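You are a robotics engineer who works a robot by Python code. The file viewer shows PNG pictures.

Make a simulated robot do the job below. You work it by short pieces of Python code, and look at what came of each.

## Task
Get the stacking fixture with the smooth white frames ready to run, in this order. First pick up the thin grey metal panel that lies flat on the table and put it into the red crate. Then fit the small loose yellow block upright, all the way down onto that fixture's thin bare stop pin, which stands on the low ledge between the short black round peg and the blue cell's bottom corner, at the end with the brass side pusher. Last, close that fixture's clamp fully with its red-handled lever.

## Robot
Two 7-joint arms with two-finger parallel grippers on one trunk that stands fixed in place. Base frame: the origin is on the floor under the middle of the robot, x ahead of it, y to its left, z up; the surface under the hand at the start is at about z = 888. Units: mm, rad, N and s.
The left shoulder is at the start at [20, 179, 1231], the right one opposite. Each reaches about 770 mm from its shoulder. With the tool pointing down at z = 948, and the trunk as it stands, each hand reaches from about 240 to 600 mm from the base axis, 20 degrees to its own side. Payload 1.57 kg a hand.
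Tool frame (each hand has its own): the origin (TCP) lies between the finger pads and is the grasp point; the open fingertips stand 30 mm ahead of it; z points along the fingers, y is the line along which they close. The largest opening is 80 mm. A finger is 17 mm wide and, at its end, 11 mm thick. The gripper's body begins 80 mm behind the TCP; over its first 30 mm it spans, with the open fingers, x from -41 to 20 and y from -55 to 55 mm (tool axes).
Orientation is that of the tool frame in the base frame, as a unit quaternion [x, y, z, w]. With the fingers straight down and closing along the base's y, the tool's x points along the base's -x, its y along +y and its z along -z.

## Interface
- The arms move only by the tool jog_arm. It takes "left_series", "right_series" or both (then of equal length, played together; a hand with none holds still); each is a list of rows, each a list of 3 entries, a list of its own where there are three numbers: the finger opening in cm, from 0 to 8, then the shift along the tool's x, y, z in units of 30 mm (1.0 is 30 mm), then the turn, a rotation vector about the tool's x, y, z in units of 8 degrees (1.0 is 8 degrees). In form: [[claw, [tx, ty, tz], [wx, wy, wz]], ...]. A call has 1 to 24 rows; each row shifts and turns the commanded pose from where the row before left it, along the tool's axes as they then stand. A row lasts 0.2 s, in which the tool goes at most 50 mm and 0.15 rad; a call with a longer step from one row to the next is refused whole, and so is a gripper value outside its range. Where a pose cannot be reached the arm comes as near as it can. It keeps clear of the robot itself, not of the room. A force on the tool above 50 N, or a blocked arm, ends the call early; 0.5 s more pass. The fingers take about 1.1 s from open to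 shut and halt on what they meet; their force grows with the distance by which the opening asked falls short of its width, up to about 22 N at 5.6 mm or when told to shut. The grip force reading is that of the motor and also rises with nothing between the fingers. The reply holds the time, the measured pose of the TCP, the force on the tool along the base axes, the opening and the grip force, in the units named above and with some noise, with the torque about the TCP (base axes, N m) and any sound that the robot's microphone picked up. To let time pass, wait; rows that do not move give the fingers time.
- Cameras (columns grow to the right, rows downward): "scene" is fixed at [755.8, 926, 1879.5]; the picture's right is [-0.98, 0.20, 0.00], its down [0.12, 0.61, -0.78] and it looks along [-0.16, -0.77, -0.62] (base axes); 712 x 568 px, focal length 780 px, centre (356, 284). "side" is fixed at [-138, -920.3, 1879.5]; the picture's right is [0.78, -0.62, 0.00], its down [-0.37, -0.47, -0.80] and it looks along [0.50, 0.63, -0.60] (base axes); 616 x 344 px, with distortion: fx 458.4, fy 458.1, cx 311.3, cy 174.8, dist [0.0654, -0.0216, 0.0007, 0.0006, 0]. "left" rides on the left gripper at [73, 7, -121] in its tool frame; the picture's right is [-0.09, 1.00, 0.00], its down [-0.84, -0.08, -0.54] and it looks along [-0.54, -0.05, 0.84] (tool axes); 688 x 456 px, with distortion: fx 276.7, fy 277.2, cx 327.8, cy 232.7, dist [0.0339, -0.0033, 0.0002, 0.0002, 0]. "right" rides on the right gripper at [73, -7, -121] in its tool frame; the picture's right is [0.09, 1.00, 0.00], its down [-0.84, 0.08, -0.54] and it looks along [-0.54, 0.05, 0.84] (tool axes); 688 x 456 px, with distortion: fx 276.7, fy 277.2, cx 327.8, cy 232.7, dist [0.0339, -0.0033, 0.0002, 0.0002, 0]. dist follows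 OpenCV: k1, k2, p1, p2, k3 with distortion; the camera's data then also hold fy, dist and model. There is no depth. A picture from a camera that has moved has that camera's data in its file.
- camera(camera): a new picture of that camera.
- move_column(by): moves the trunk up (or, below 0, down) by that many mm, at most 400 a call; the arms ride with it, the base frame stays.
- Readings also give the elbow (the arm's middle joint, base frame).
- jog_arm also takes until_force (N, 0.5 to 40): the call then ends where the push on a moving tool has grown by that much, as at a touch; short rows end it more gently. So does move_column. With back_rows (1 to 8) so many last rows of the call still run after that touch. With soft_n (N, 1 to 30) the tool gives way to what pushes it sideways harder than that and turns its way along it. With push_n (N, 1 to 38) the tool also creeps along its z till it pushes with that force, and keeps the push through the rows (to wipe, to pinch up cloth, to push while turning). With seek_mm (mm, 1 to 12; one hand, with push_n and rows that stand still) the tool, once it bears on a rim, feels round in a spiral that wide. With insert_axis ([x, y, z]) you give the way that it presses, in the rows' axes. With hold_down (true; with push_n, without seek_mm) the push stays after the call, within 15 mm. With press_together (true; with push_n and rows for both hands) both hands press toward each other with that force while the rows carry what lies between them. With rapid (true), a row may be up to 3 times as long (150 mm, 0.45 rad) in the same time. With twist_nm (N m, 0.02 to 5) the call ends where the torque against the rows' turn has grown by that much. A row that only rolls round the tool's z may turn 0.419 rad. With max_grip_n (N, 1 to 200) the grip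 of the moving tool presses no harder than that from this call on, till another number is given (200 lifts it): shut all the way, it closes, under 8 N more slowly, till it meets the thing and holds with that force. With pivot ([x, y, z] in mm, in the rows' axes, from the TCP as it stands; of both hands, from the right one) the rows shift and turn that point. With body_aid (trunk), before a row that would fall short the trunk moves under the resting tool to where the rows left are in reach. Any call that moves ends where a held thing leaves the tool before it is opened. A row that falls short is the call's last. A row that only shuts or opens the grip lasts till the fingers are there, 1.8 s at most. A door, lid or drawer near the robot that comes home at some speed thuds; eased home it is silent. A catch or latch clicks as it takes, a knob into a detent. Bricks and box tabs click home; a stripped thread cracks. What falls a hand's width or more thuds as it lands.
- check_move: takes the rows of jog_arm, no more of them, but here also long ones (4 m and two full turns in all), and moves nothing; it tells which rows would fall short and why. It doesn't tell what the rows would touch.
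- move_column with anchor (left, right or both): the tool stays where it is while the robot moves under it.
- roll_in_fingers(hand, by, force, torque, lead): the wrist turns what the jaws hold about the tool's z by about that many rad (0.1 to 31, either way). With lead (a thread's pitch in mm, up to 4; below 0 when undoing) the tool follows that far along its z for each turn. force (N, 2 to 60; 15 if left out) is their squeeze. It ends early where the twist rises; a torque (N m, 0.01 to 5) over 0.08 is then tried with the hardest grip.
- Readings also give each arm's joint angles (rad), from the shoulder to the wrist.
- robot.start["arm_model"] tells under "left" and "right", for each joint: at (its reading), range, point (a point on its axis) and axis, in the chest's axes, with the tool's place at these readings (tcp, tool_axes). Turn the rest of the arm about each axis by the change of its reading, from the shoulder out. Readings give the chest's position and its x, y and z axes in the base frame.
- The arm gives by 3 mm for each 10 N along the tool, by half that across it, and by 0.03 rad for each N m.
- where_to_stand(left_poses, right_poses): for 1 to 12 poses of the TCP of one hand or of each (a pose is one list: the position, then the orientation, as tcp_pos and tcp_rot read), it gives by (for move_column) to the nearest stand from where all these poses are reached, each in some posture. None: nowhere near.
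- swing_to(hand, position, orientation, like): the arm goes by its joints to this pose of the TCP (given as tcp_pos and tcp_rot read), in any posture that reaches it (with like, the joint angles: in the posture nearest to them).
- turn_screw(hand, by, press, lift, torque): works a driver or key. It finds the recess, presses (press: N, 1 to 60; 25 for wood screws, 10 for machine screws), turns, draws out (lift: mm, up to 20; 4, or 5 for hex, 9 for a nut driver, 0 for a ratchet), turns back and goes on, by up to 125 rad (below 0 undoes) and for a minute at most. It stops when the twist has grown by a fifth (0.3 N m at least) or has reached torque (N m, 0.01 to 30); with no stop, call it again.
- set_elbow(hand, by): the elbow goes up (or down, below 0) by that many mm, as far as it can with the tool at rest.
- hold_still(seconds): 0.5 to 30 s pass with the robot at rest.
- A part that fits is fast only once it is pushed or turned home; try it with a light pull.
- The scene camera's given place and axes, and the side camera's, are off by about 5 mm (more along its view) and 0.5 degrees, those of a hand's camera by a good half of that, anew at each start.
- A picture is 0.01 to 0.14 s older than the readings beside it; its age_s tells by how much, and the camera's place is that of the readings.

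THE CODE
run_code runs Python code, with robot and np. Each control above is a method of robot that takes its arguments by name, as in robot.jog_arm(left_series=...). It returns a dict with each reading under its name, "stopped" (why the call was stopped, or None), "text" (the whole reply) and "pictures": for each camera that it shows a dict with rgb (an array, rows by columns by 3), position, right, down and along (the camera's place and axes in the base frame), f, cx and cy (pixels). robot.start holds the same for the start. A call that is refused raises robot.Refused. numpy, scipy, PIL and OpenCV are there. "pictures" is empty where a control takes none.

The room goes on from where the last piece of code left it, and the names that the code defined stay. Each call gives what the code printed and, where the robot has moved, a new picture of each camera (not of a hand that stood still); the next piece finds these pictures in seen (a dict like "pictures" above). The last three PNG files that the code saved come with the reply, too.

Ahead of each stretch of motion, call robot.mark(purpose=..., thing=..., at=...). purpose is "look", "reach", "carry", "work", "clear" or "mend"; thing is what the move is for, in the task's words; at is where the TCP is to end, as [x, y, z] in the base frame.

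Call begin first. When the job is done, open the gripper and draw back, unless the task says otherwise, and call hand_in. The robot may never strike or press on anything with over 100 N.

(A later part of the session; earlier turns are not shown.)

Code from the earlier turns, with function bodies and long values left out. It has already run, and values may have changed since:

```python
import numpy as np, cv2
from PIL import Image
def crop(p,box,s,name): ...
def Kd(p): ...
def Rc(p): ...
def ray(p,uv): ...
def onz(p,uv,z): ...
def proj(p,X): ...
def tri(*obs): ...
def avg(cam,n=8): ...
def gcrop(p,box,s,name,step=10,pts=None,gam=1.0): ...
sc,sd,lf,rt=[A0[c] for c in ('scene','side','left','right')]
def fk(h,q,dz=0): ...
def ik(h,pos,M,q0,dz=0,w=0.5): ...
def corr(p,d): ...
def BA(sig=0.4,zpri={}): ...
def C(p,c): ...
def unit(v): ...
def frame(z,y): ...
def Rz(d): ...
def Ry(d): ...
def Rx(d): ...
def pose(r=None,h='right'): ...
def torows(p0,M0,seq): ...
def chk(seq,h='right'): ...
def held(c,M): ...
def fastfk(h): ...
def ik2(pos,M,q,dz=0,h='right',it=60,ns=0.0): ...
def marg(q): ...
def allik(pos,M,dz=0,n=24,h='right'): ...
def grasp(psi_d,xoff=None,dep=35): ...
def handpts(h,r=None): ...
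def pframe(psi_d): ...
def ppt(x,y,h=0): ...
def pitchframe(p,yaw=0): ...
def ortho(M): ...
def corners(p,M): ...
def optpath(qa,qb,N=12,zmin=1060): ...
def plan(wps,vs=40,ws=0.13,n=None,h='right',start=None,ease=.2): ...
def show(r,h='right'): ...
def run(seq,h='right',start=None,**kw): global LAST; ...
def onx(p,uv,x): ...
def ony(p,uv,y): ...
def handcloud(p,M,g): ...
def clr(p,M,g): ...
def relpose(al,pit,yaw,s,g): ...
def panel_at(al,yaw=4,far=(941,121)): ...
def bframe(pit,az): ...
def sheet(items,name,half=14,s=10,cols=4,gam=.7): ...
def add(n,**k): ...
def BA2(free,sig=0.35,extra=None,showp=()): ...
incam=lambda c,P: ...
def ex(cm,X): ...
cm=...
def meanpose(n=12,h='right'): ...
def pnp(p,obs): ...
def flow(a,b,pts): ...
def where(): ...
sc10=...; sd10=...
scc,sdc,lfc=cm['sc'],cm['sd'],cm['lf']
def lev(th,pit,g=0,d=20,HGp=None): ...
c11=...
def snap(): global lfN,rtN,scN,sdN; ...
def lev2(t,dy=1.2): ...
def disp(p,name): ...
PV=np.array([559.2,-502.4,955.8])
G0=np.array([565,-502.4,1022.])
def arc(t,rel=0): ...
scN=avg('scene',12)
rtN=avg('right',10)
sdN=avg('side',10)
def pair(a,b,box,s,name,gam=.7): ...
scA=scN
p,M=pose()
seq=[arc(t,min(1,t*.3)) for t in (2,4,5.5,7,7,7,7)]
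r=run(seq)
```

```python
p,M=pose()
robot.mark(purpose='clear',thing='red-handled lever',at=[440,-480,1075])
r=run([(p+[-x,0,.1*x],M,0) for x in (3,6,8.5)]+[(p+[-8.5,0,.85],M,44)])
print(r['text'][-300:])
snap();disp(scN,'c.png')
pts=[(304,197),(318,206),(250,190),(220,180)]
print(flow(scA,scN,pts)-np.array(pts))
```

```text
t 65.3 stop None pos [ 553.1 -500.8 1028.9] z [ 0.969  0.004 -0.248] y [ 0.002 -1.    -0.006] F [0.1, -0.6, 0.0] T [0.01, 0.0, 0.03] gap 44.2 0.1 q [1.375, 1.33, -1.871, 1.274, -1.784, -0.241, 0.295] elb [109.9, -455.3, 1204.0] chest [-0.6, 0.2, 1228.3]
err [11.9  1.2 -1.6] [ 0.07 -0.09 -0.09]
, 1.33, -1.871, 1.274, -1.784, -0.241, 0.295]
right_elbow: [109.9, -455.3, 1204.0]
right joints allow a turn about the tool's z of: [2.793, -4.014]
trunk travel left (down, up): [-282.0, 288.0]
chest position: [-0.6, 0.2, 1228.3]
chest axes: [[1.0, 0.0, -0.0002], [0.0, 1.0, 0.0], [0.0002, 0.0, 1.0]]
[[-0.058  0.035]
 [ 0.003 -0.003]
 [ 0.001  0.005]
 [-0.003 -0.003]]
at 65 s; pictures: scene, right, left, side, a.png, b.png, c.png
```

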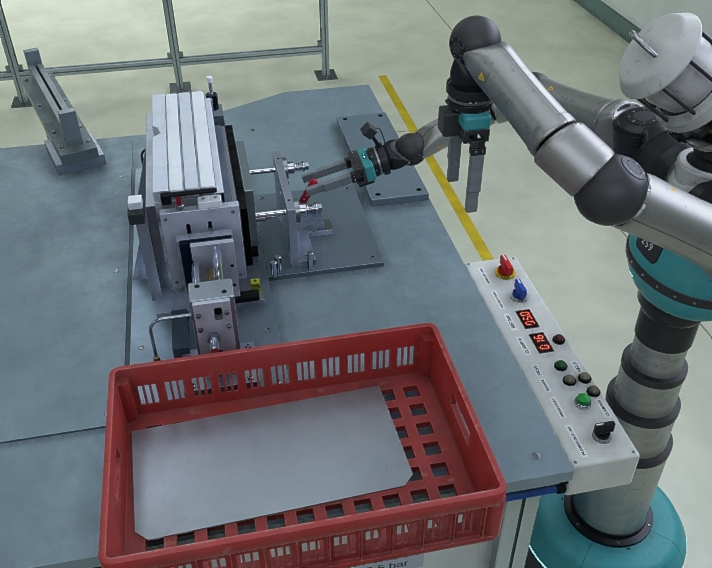

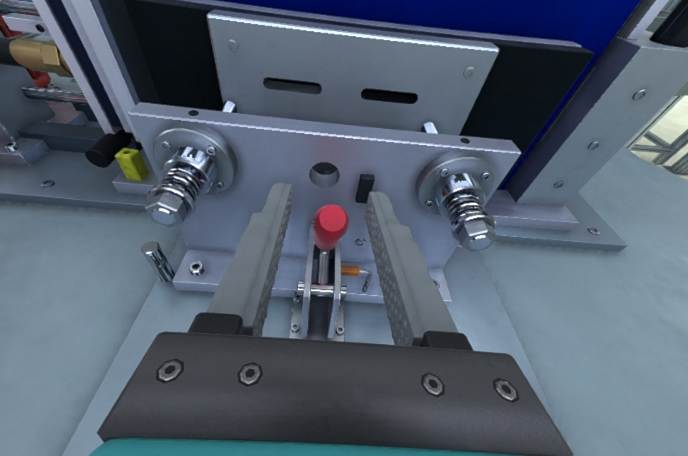

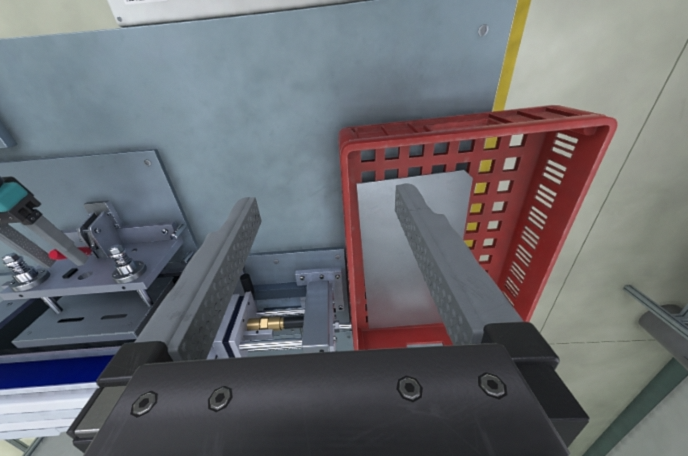

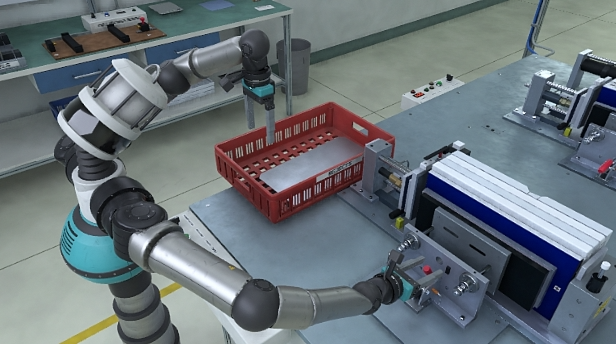

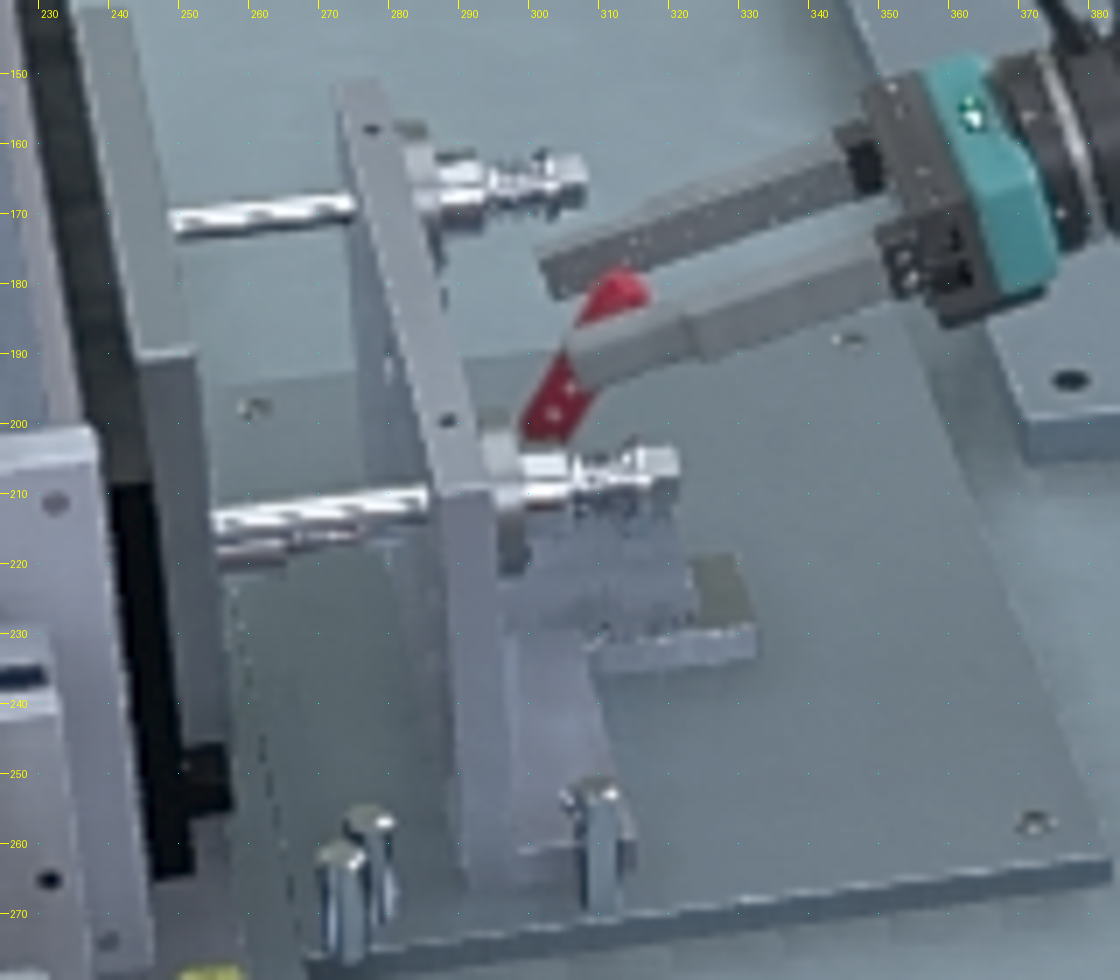

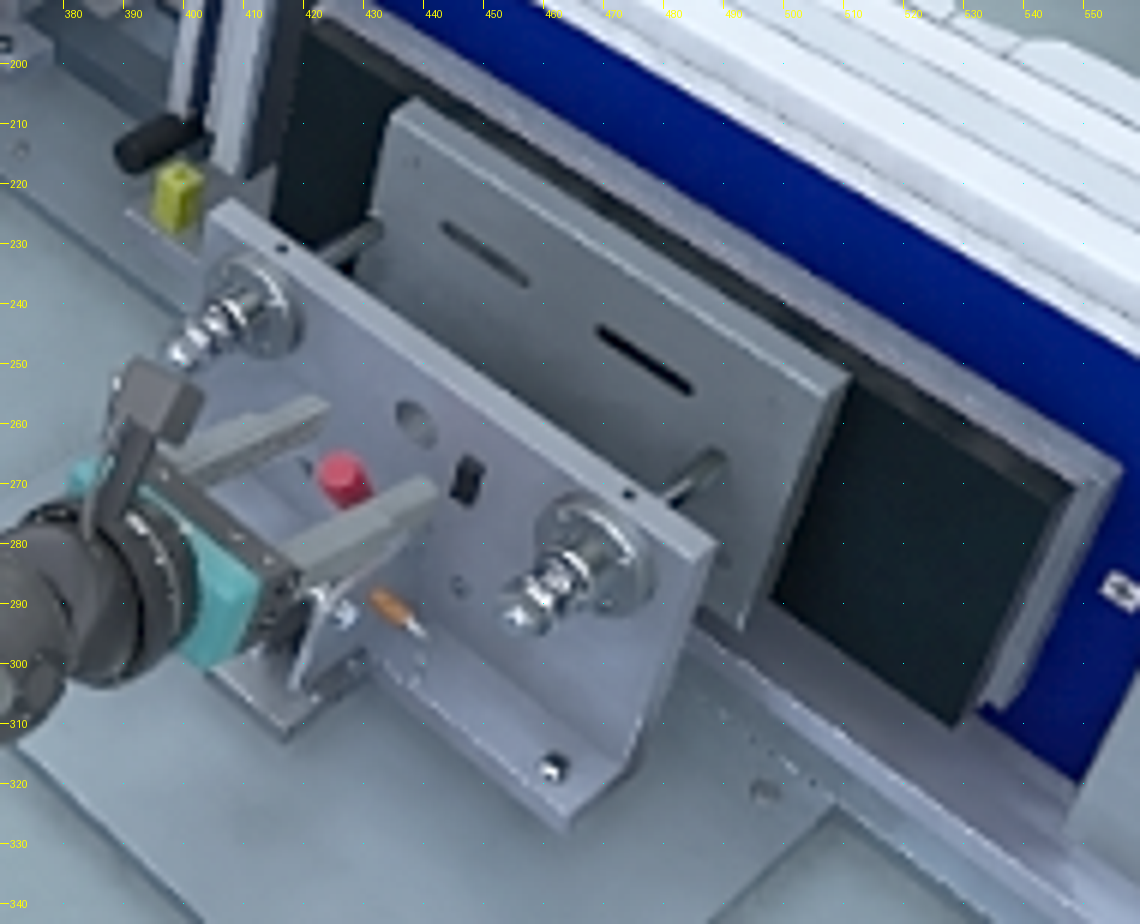

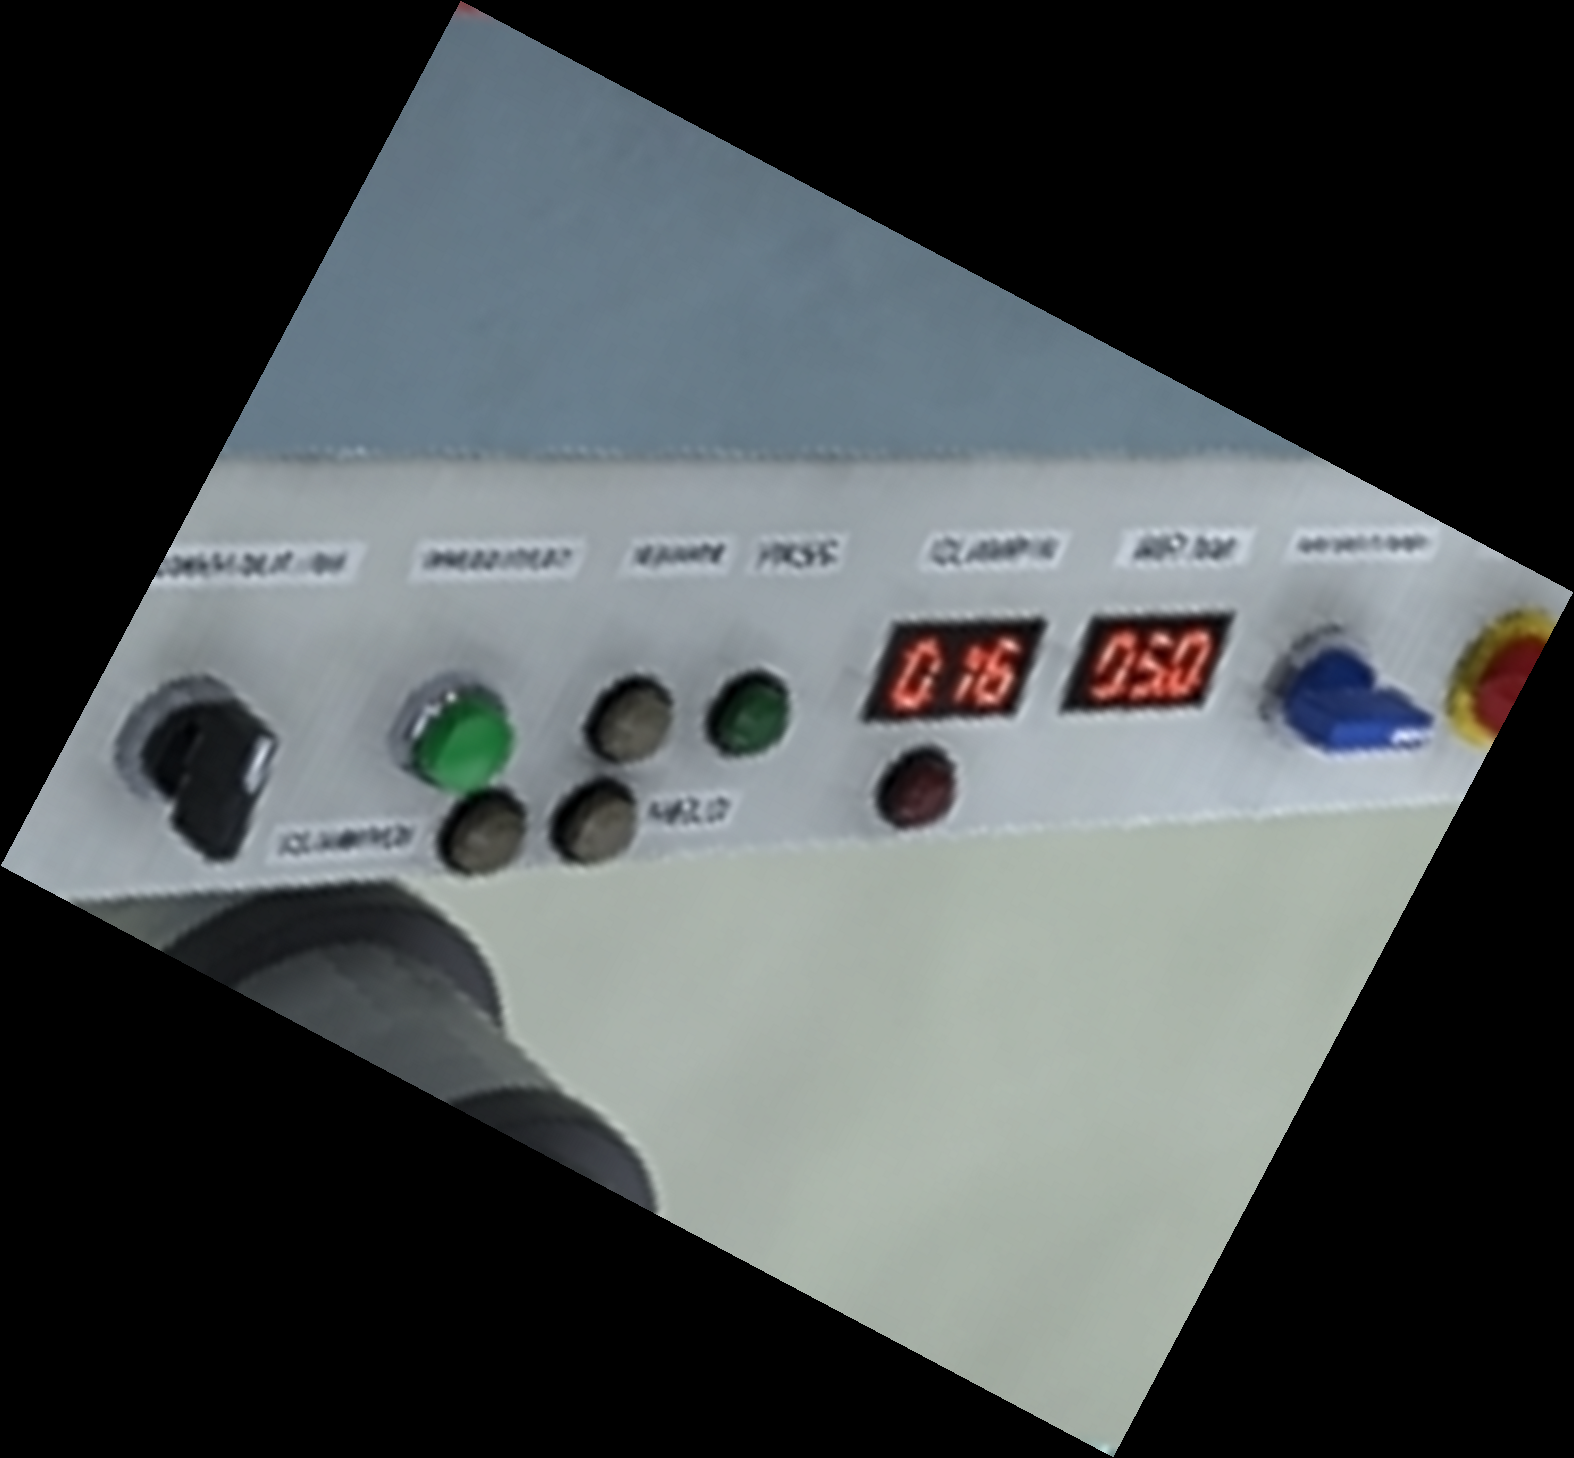

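```python
rtN=avg('right',14);lfN=avg('left',14)
gcrop(rtN,(280,195,380,345),8,'a.png',10,gam=.5)
gcrop(lfN,(40,195,130,285),12,'b.png',5,gam=.55)
rN=C(rtN,'right')
print('sensor',tri((rN,(360,271)),(c11,(354.3,168.5)),(sdc,(436.8,292.5))))
print('pivot',tri((rN,(322,291)),(c11,(325.2,169.5))))
```

```text
sensor (array([ 581.4, -532.6,  948. ]), [[-1.6, 0.7], [0.3, -1.1], [0.3, 0.4]])
pivot (array([ 557.7, -503. ,  954.4]), [[-0.8, -0.0], [0.6, 0.0]])
at 65 s; pictures: a.png, b.png
```

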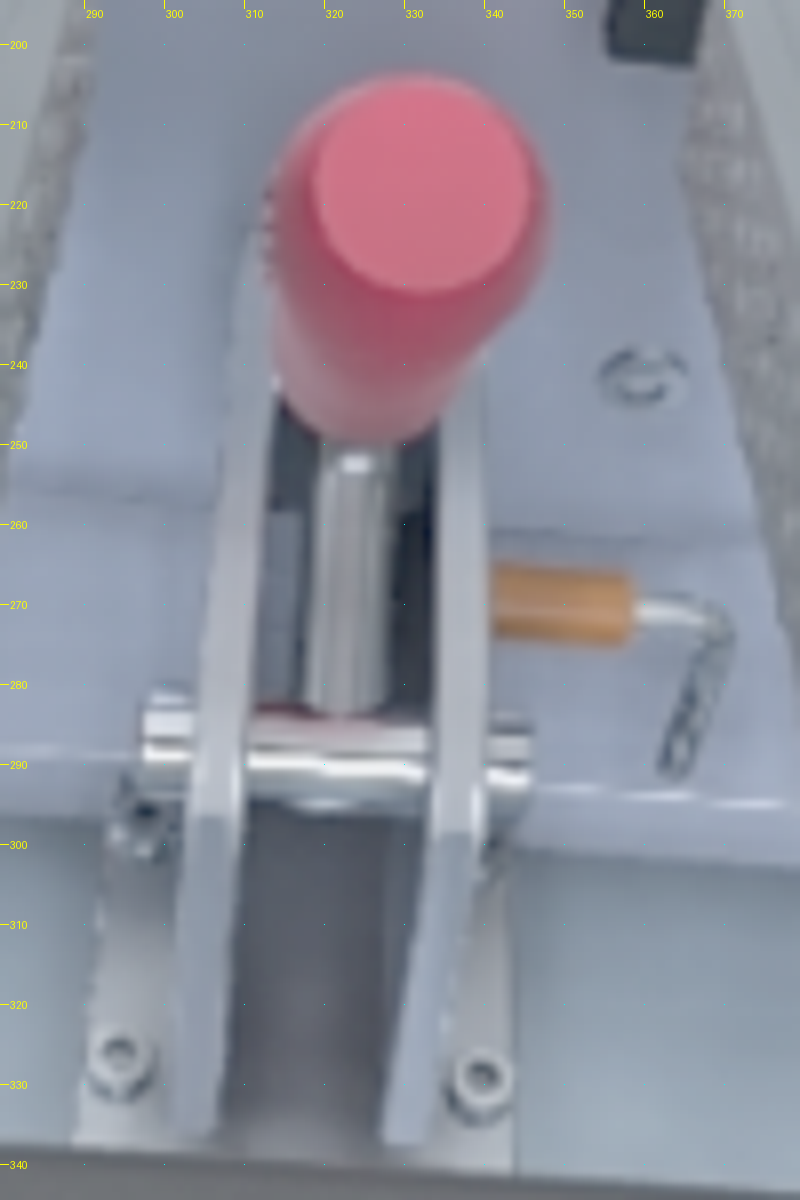

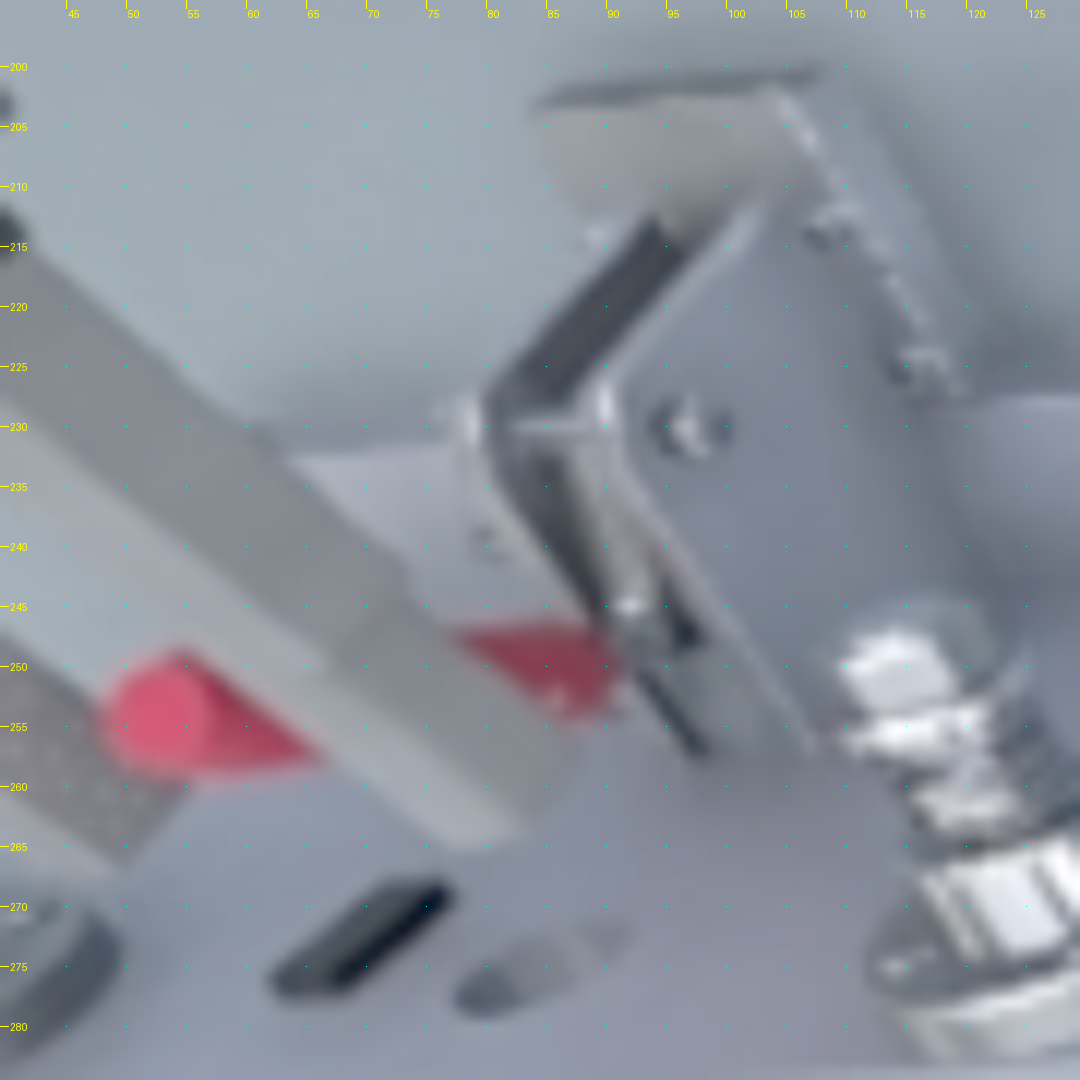

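```python
p,M=pose()
pe=np.array([435,-490,1085.])
seq=plan([(pe,bframe(4,0),80)],vs=22,ease=.3)
a=chk(seq)
if 'every row' in a['text']:
    robot.mark(purpose='clear',thing='red-handled lever',at=pe.tolist())
    r=run(seq)
scN=avg('scene',8);sdN=avg('side',8)
print(flow(scA,scN,pts)-np.array(pts))
print('crate',flow(sc,scN,[(111,370),(501,490)])-np.array([(111,370),(501,490)]),'block',flow(sc10,scN,[(254,284)])-[254,284])
gcrop(scN,(225,140,385,310),6,'a.png',10,gam=.7);gcrop(sdN,(370,190,560,344),6,'b.png',10,gam=.7);disp(scN,'c.png')
```

```text
every row is in reach
t 67.4 stop None pos [ 433.9 -488.6 1083. ] z [ 0.998 -0.009 -0.068] y [-0.008 -1.     0.003] F [0.3, 0.2, -0.1] T [0.0, -0.01, 0.01] gap 79.2 0.1 q [1.276, 1.766, -1.799, 1.801, -1.52, -0.452, -0.105] elb [-11.2, -470.5, 1229.2] chest [-0.8, 0.2, 1228.3]
err [-1.1  1.4 -2. ] [-0.18 -0.11 -0.48]
[[ 0.07  -0.063]
 [ 0.02  -0.009]
 [-0.002 -0.   ]
 [-0.003  0.001]]
crate [[-0.019  0.031]
 [ 0.035 -0.002]] block [[ 0.068 -0.215]]
at 67 s; pictures: scene, right, side, a.png, b.png, c.png
```

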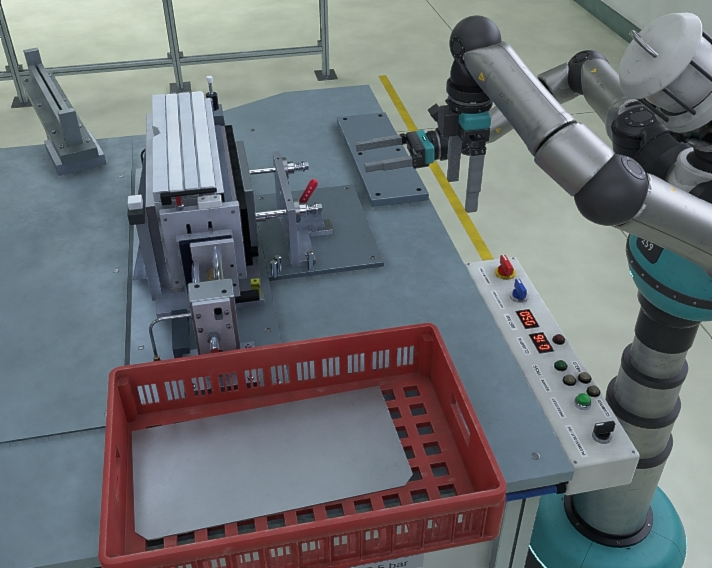

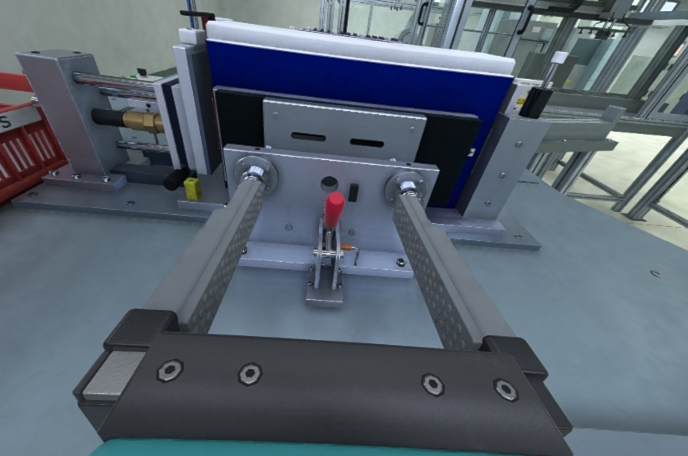

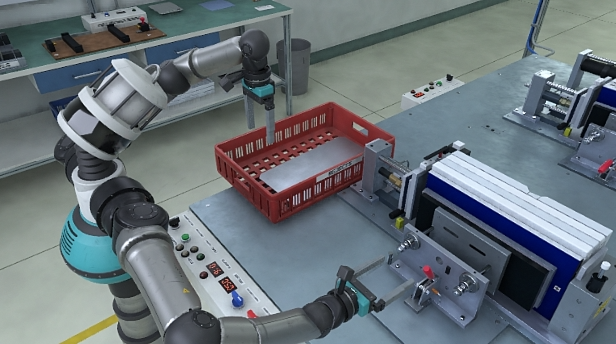

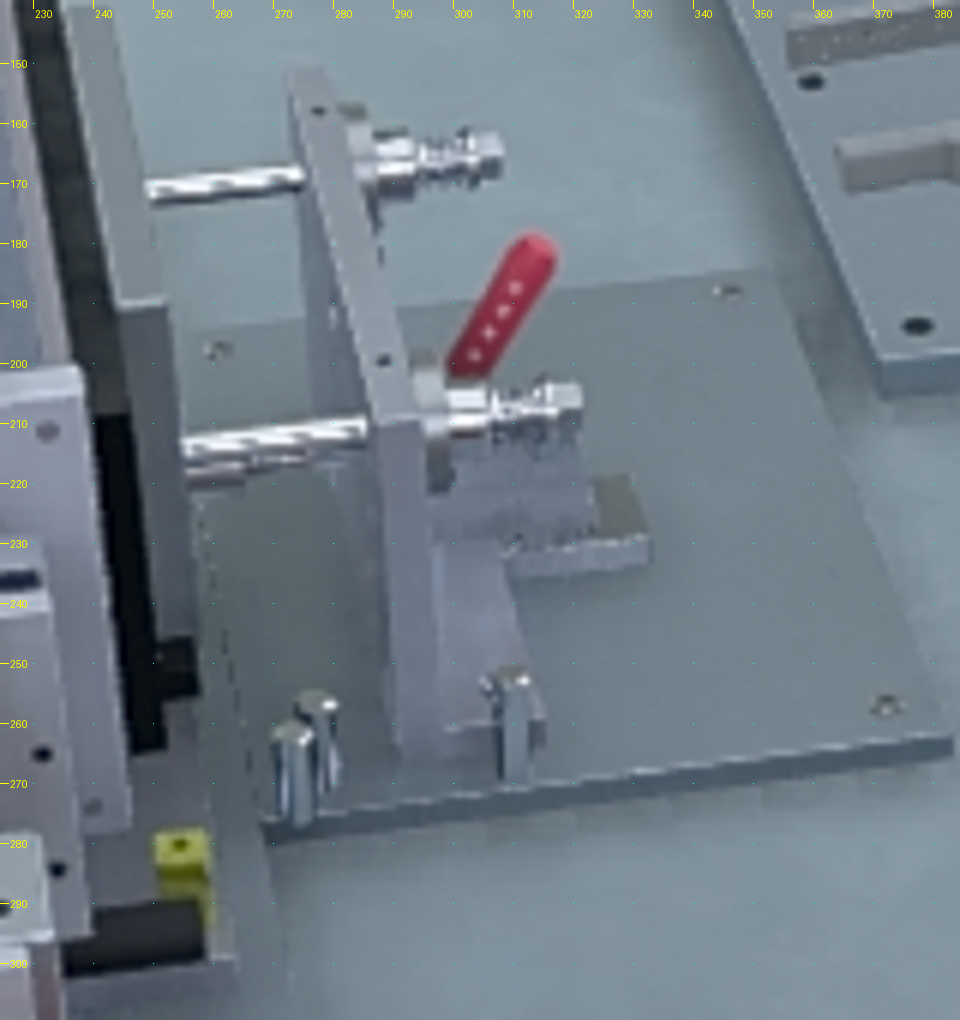

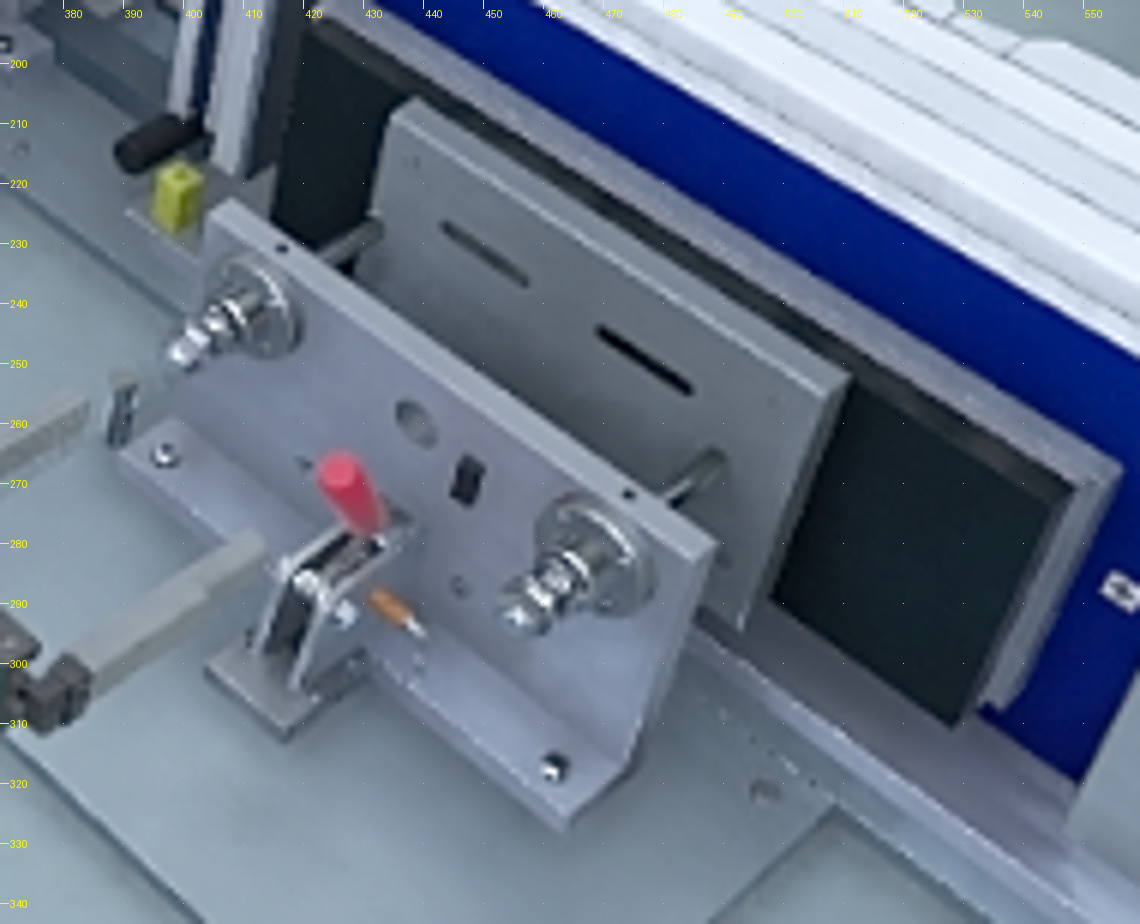

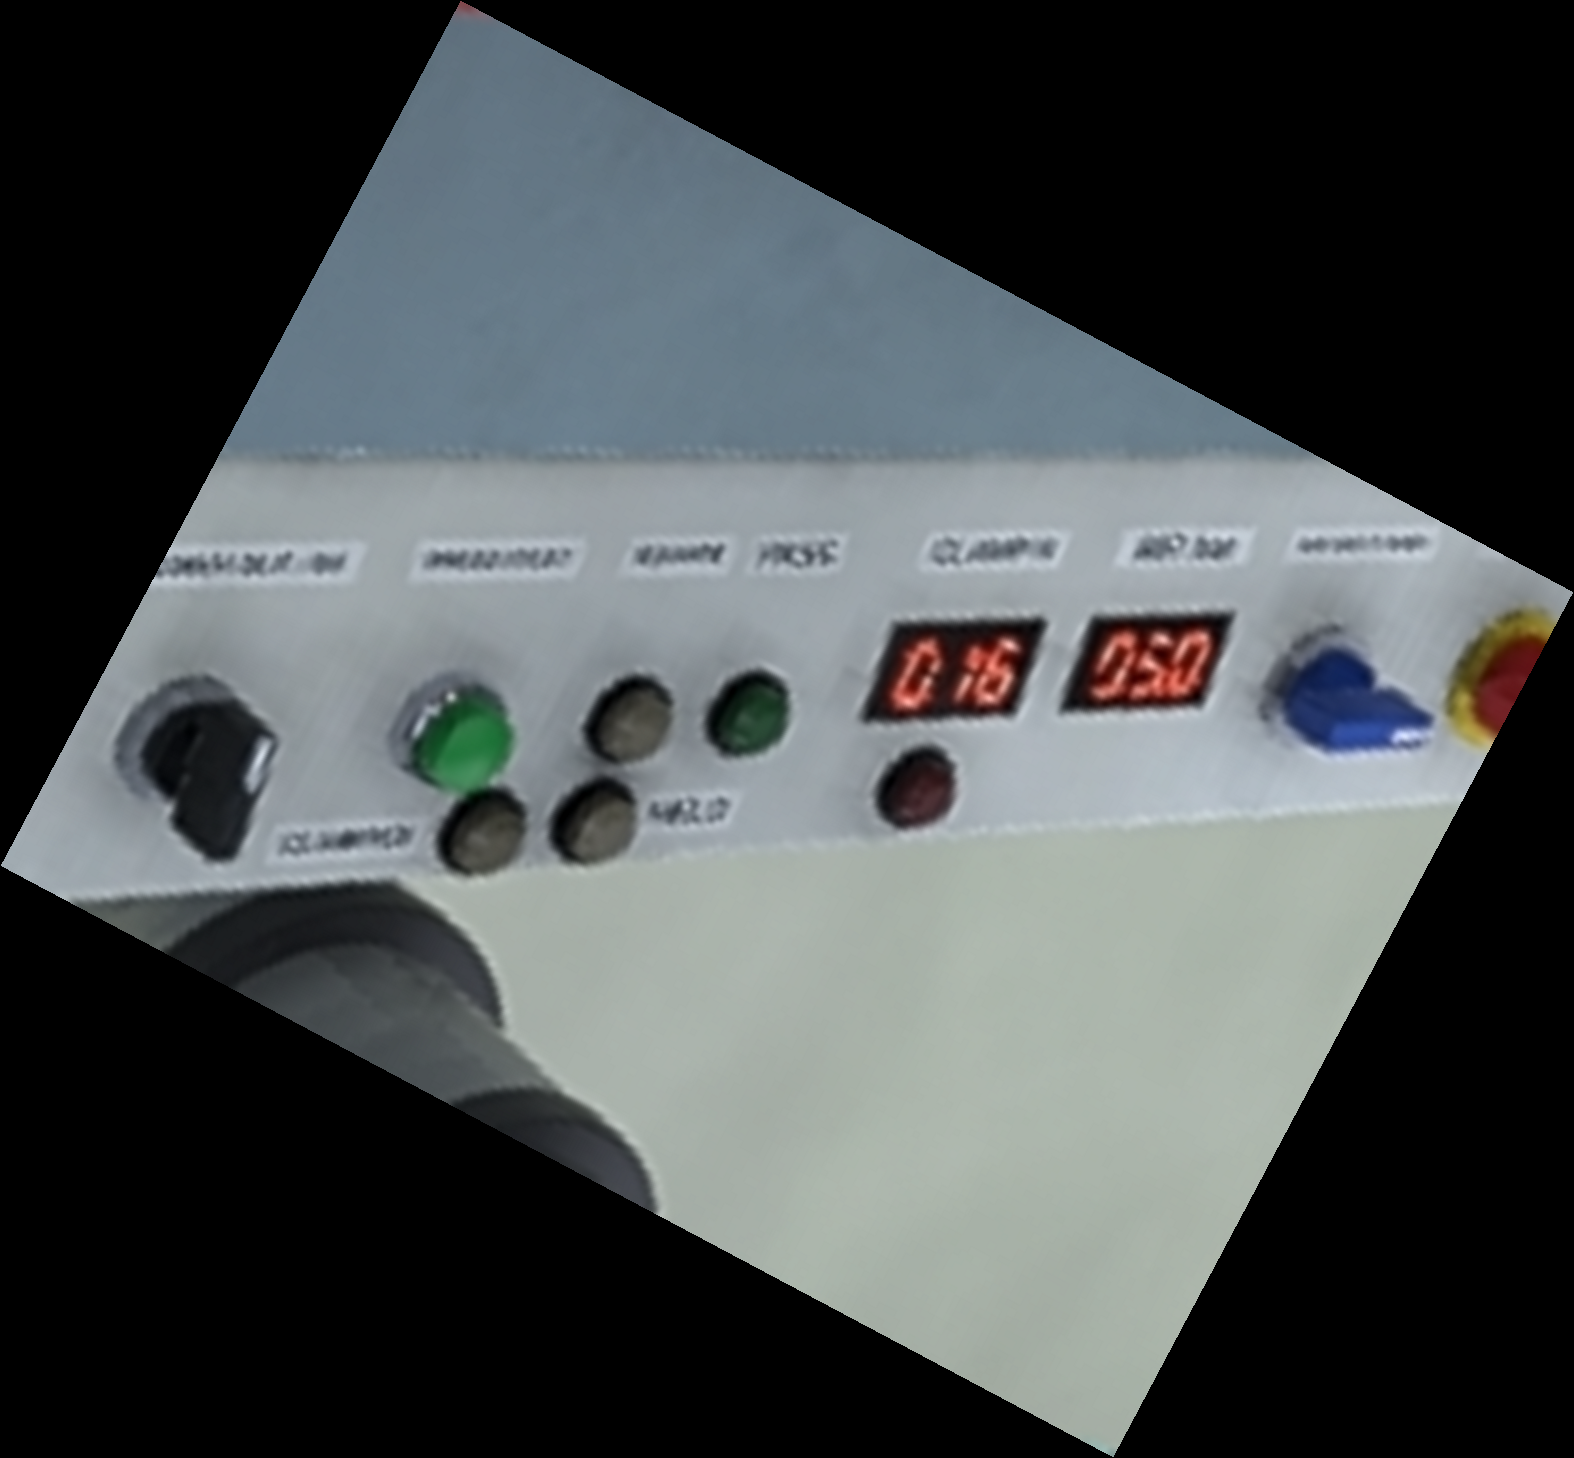

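Request:
hand_in()

```text
Handed in.
```

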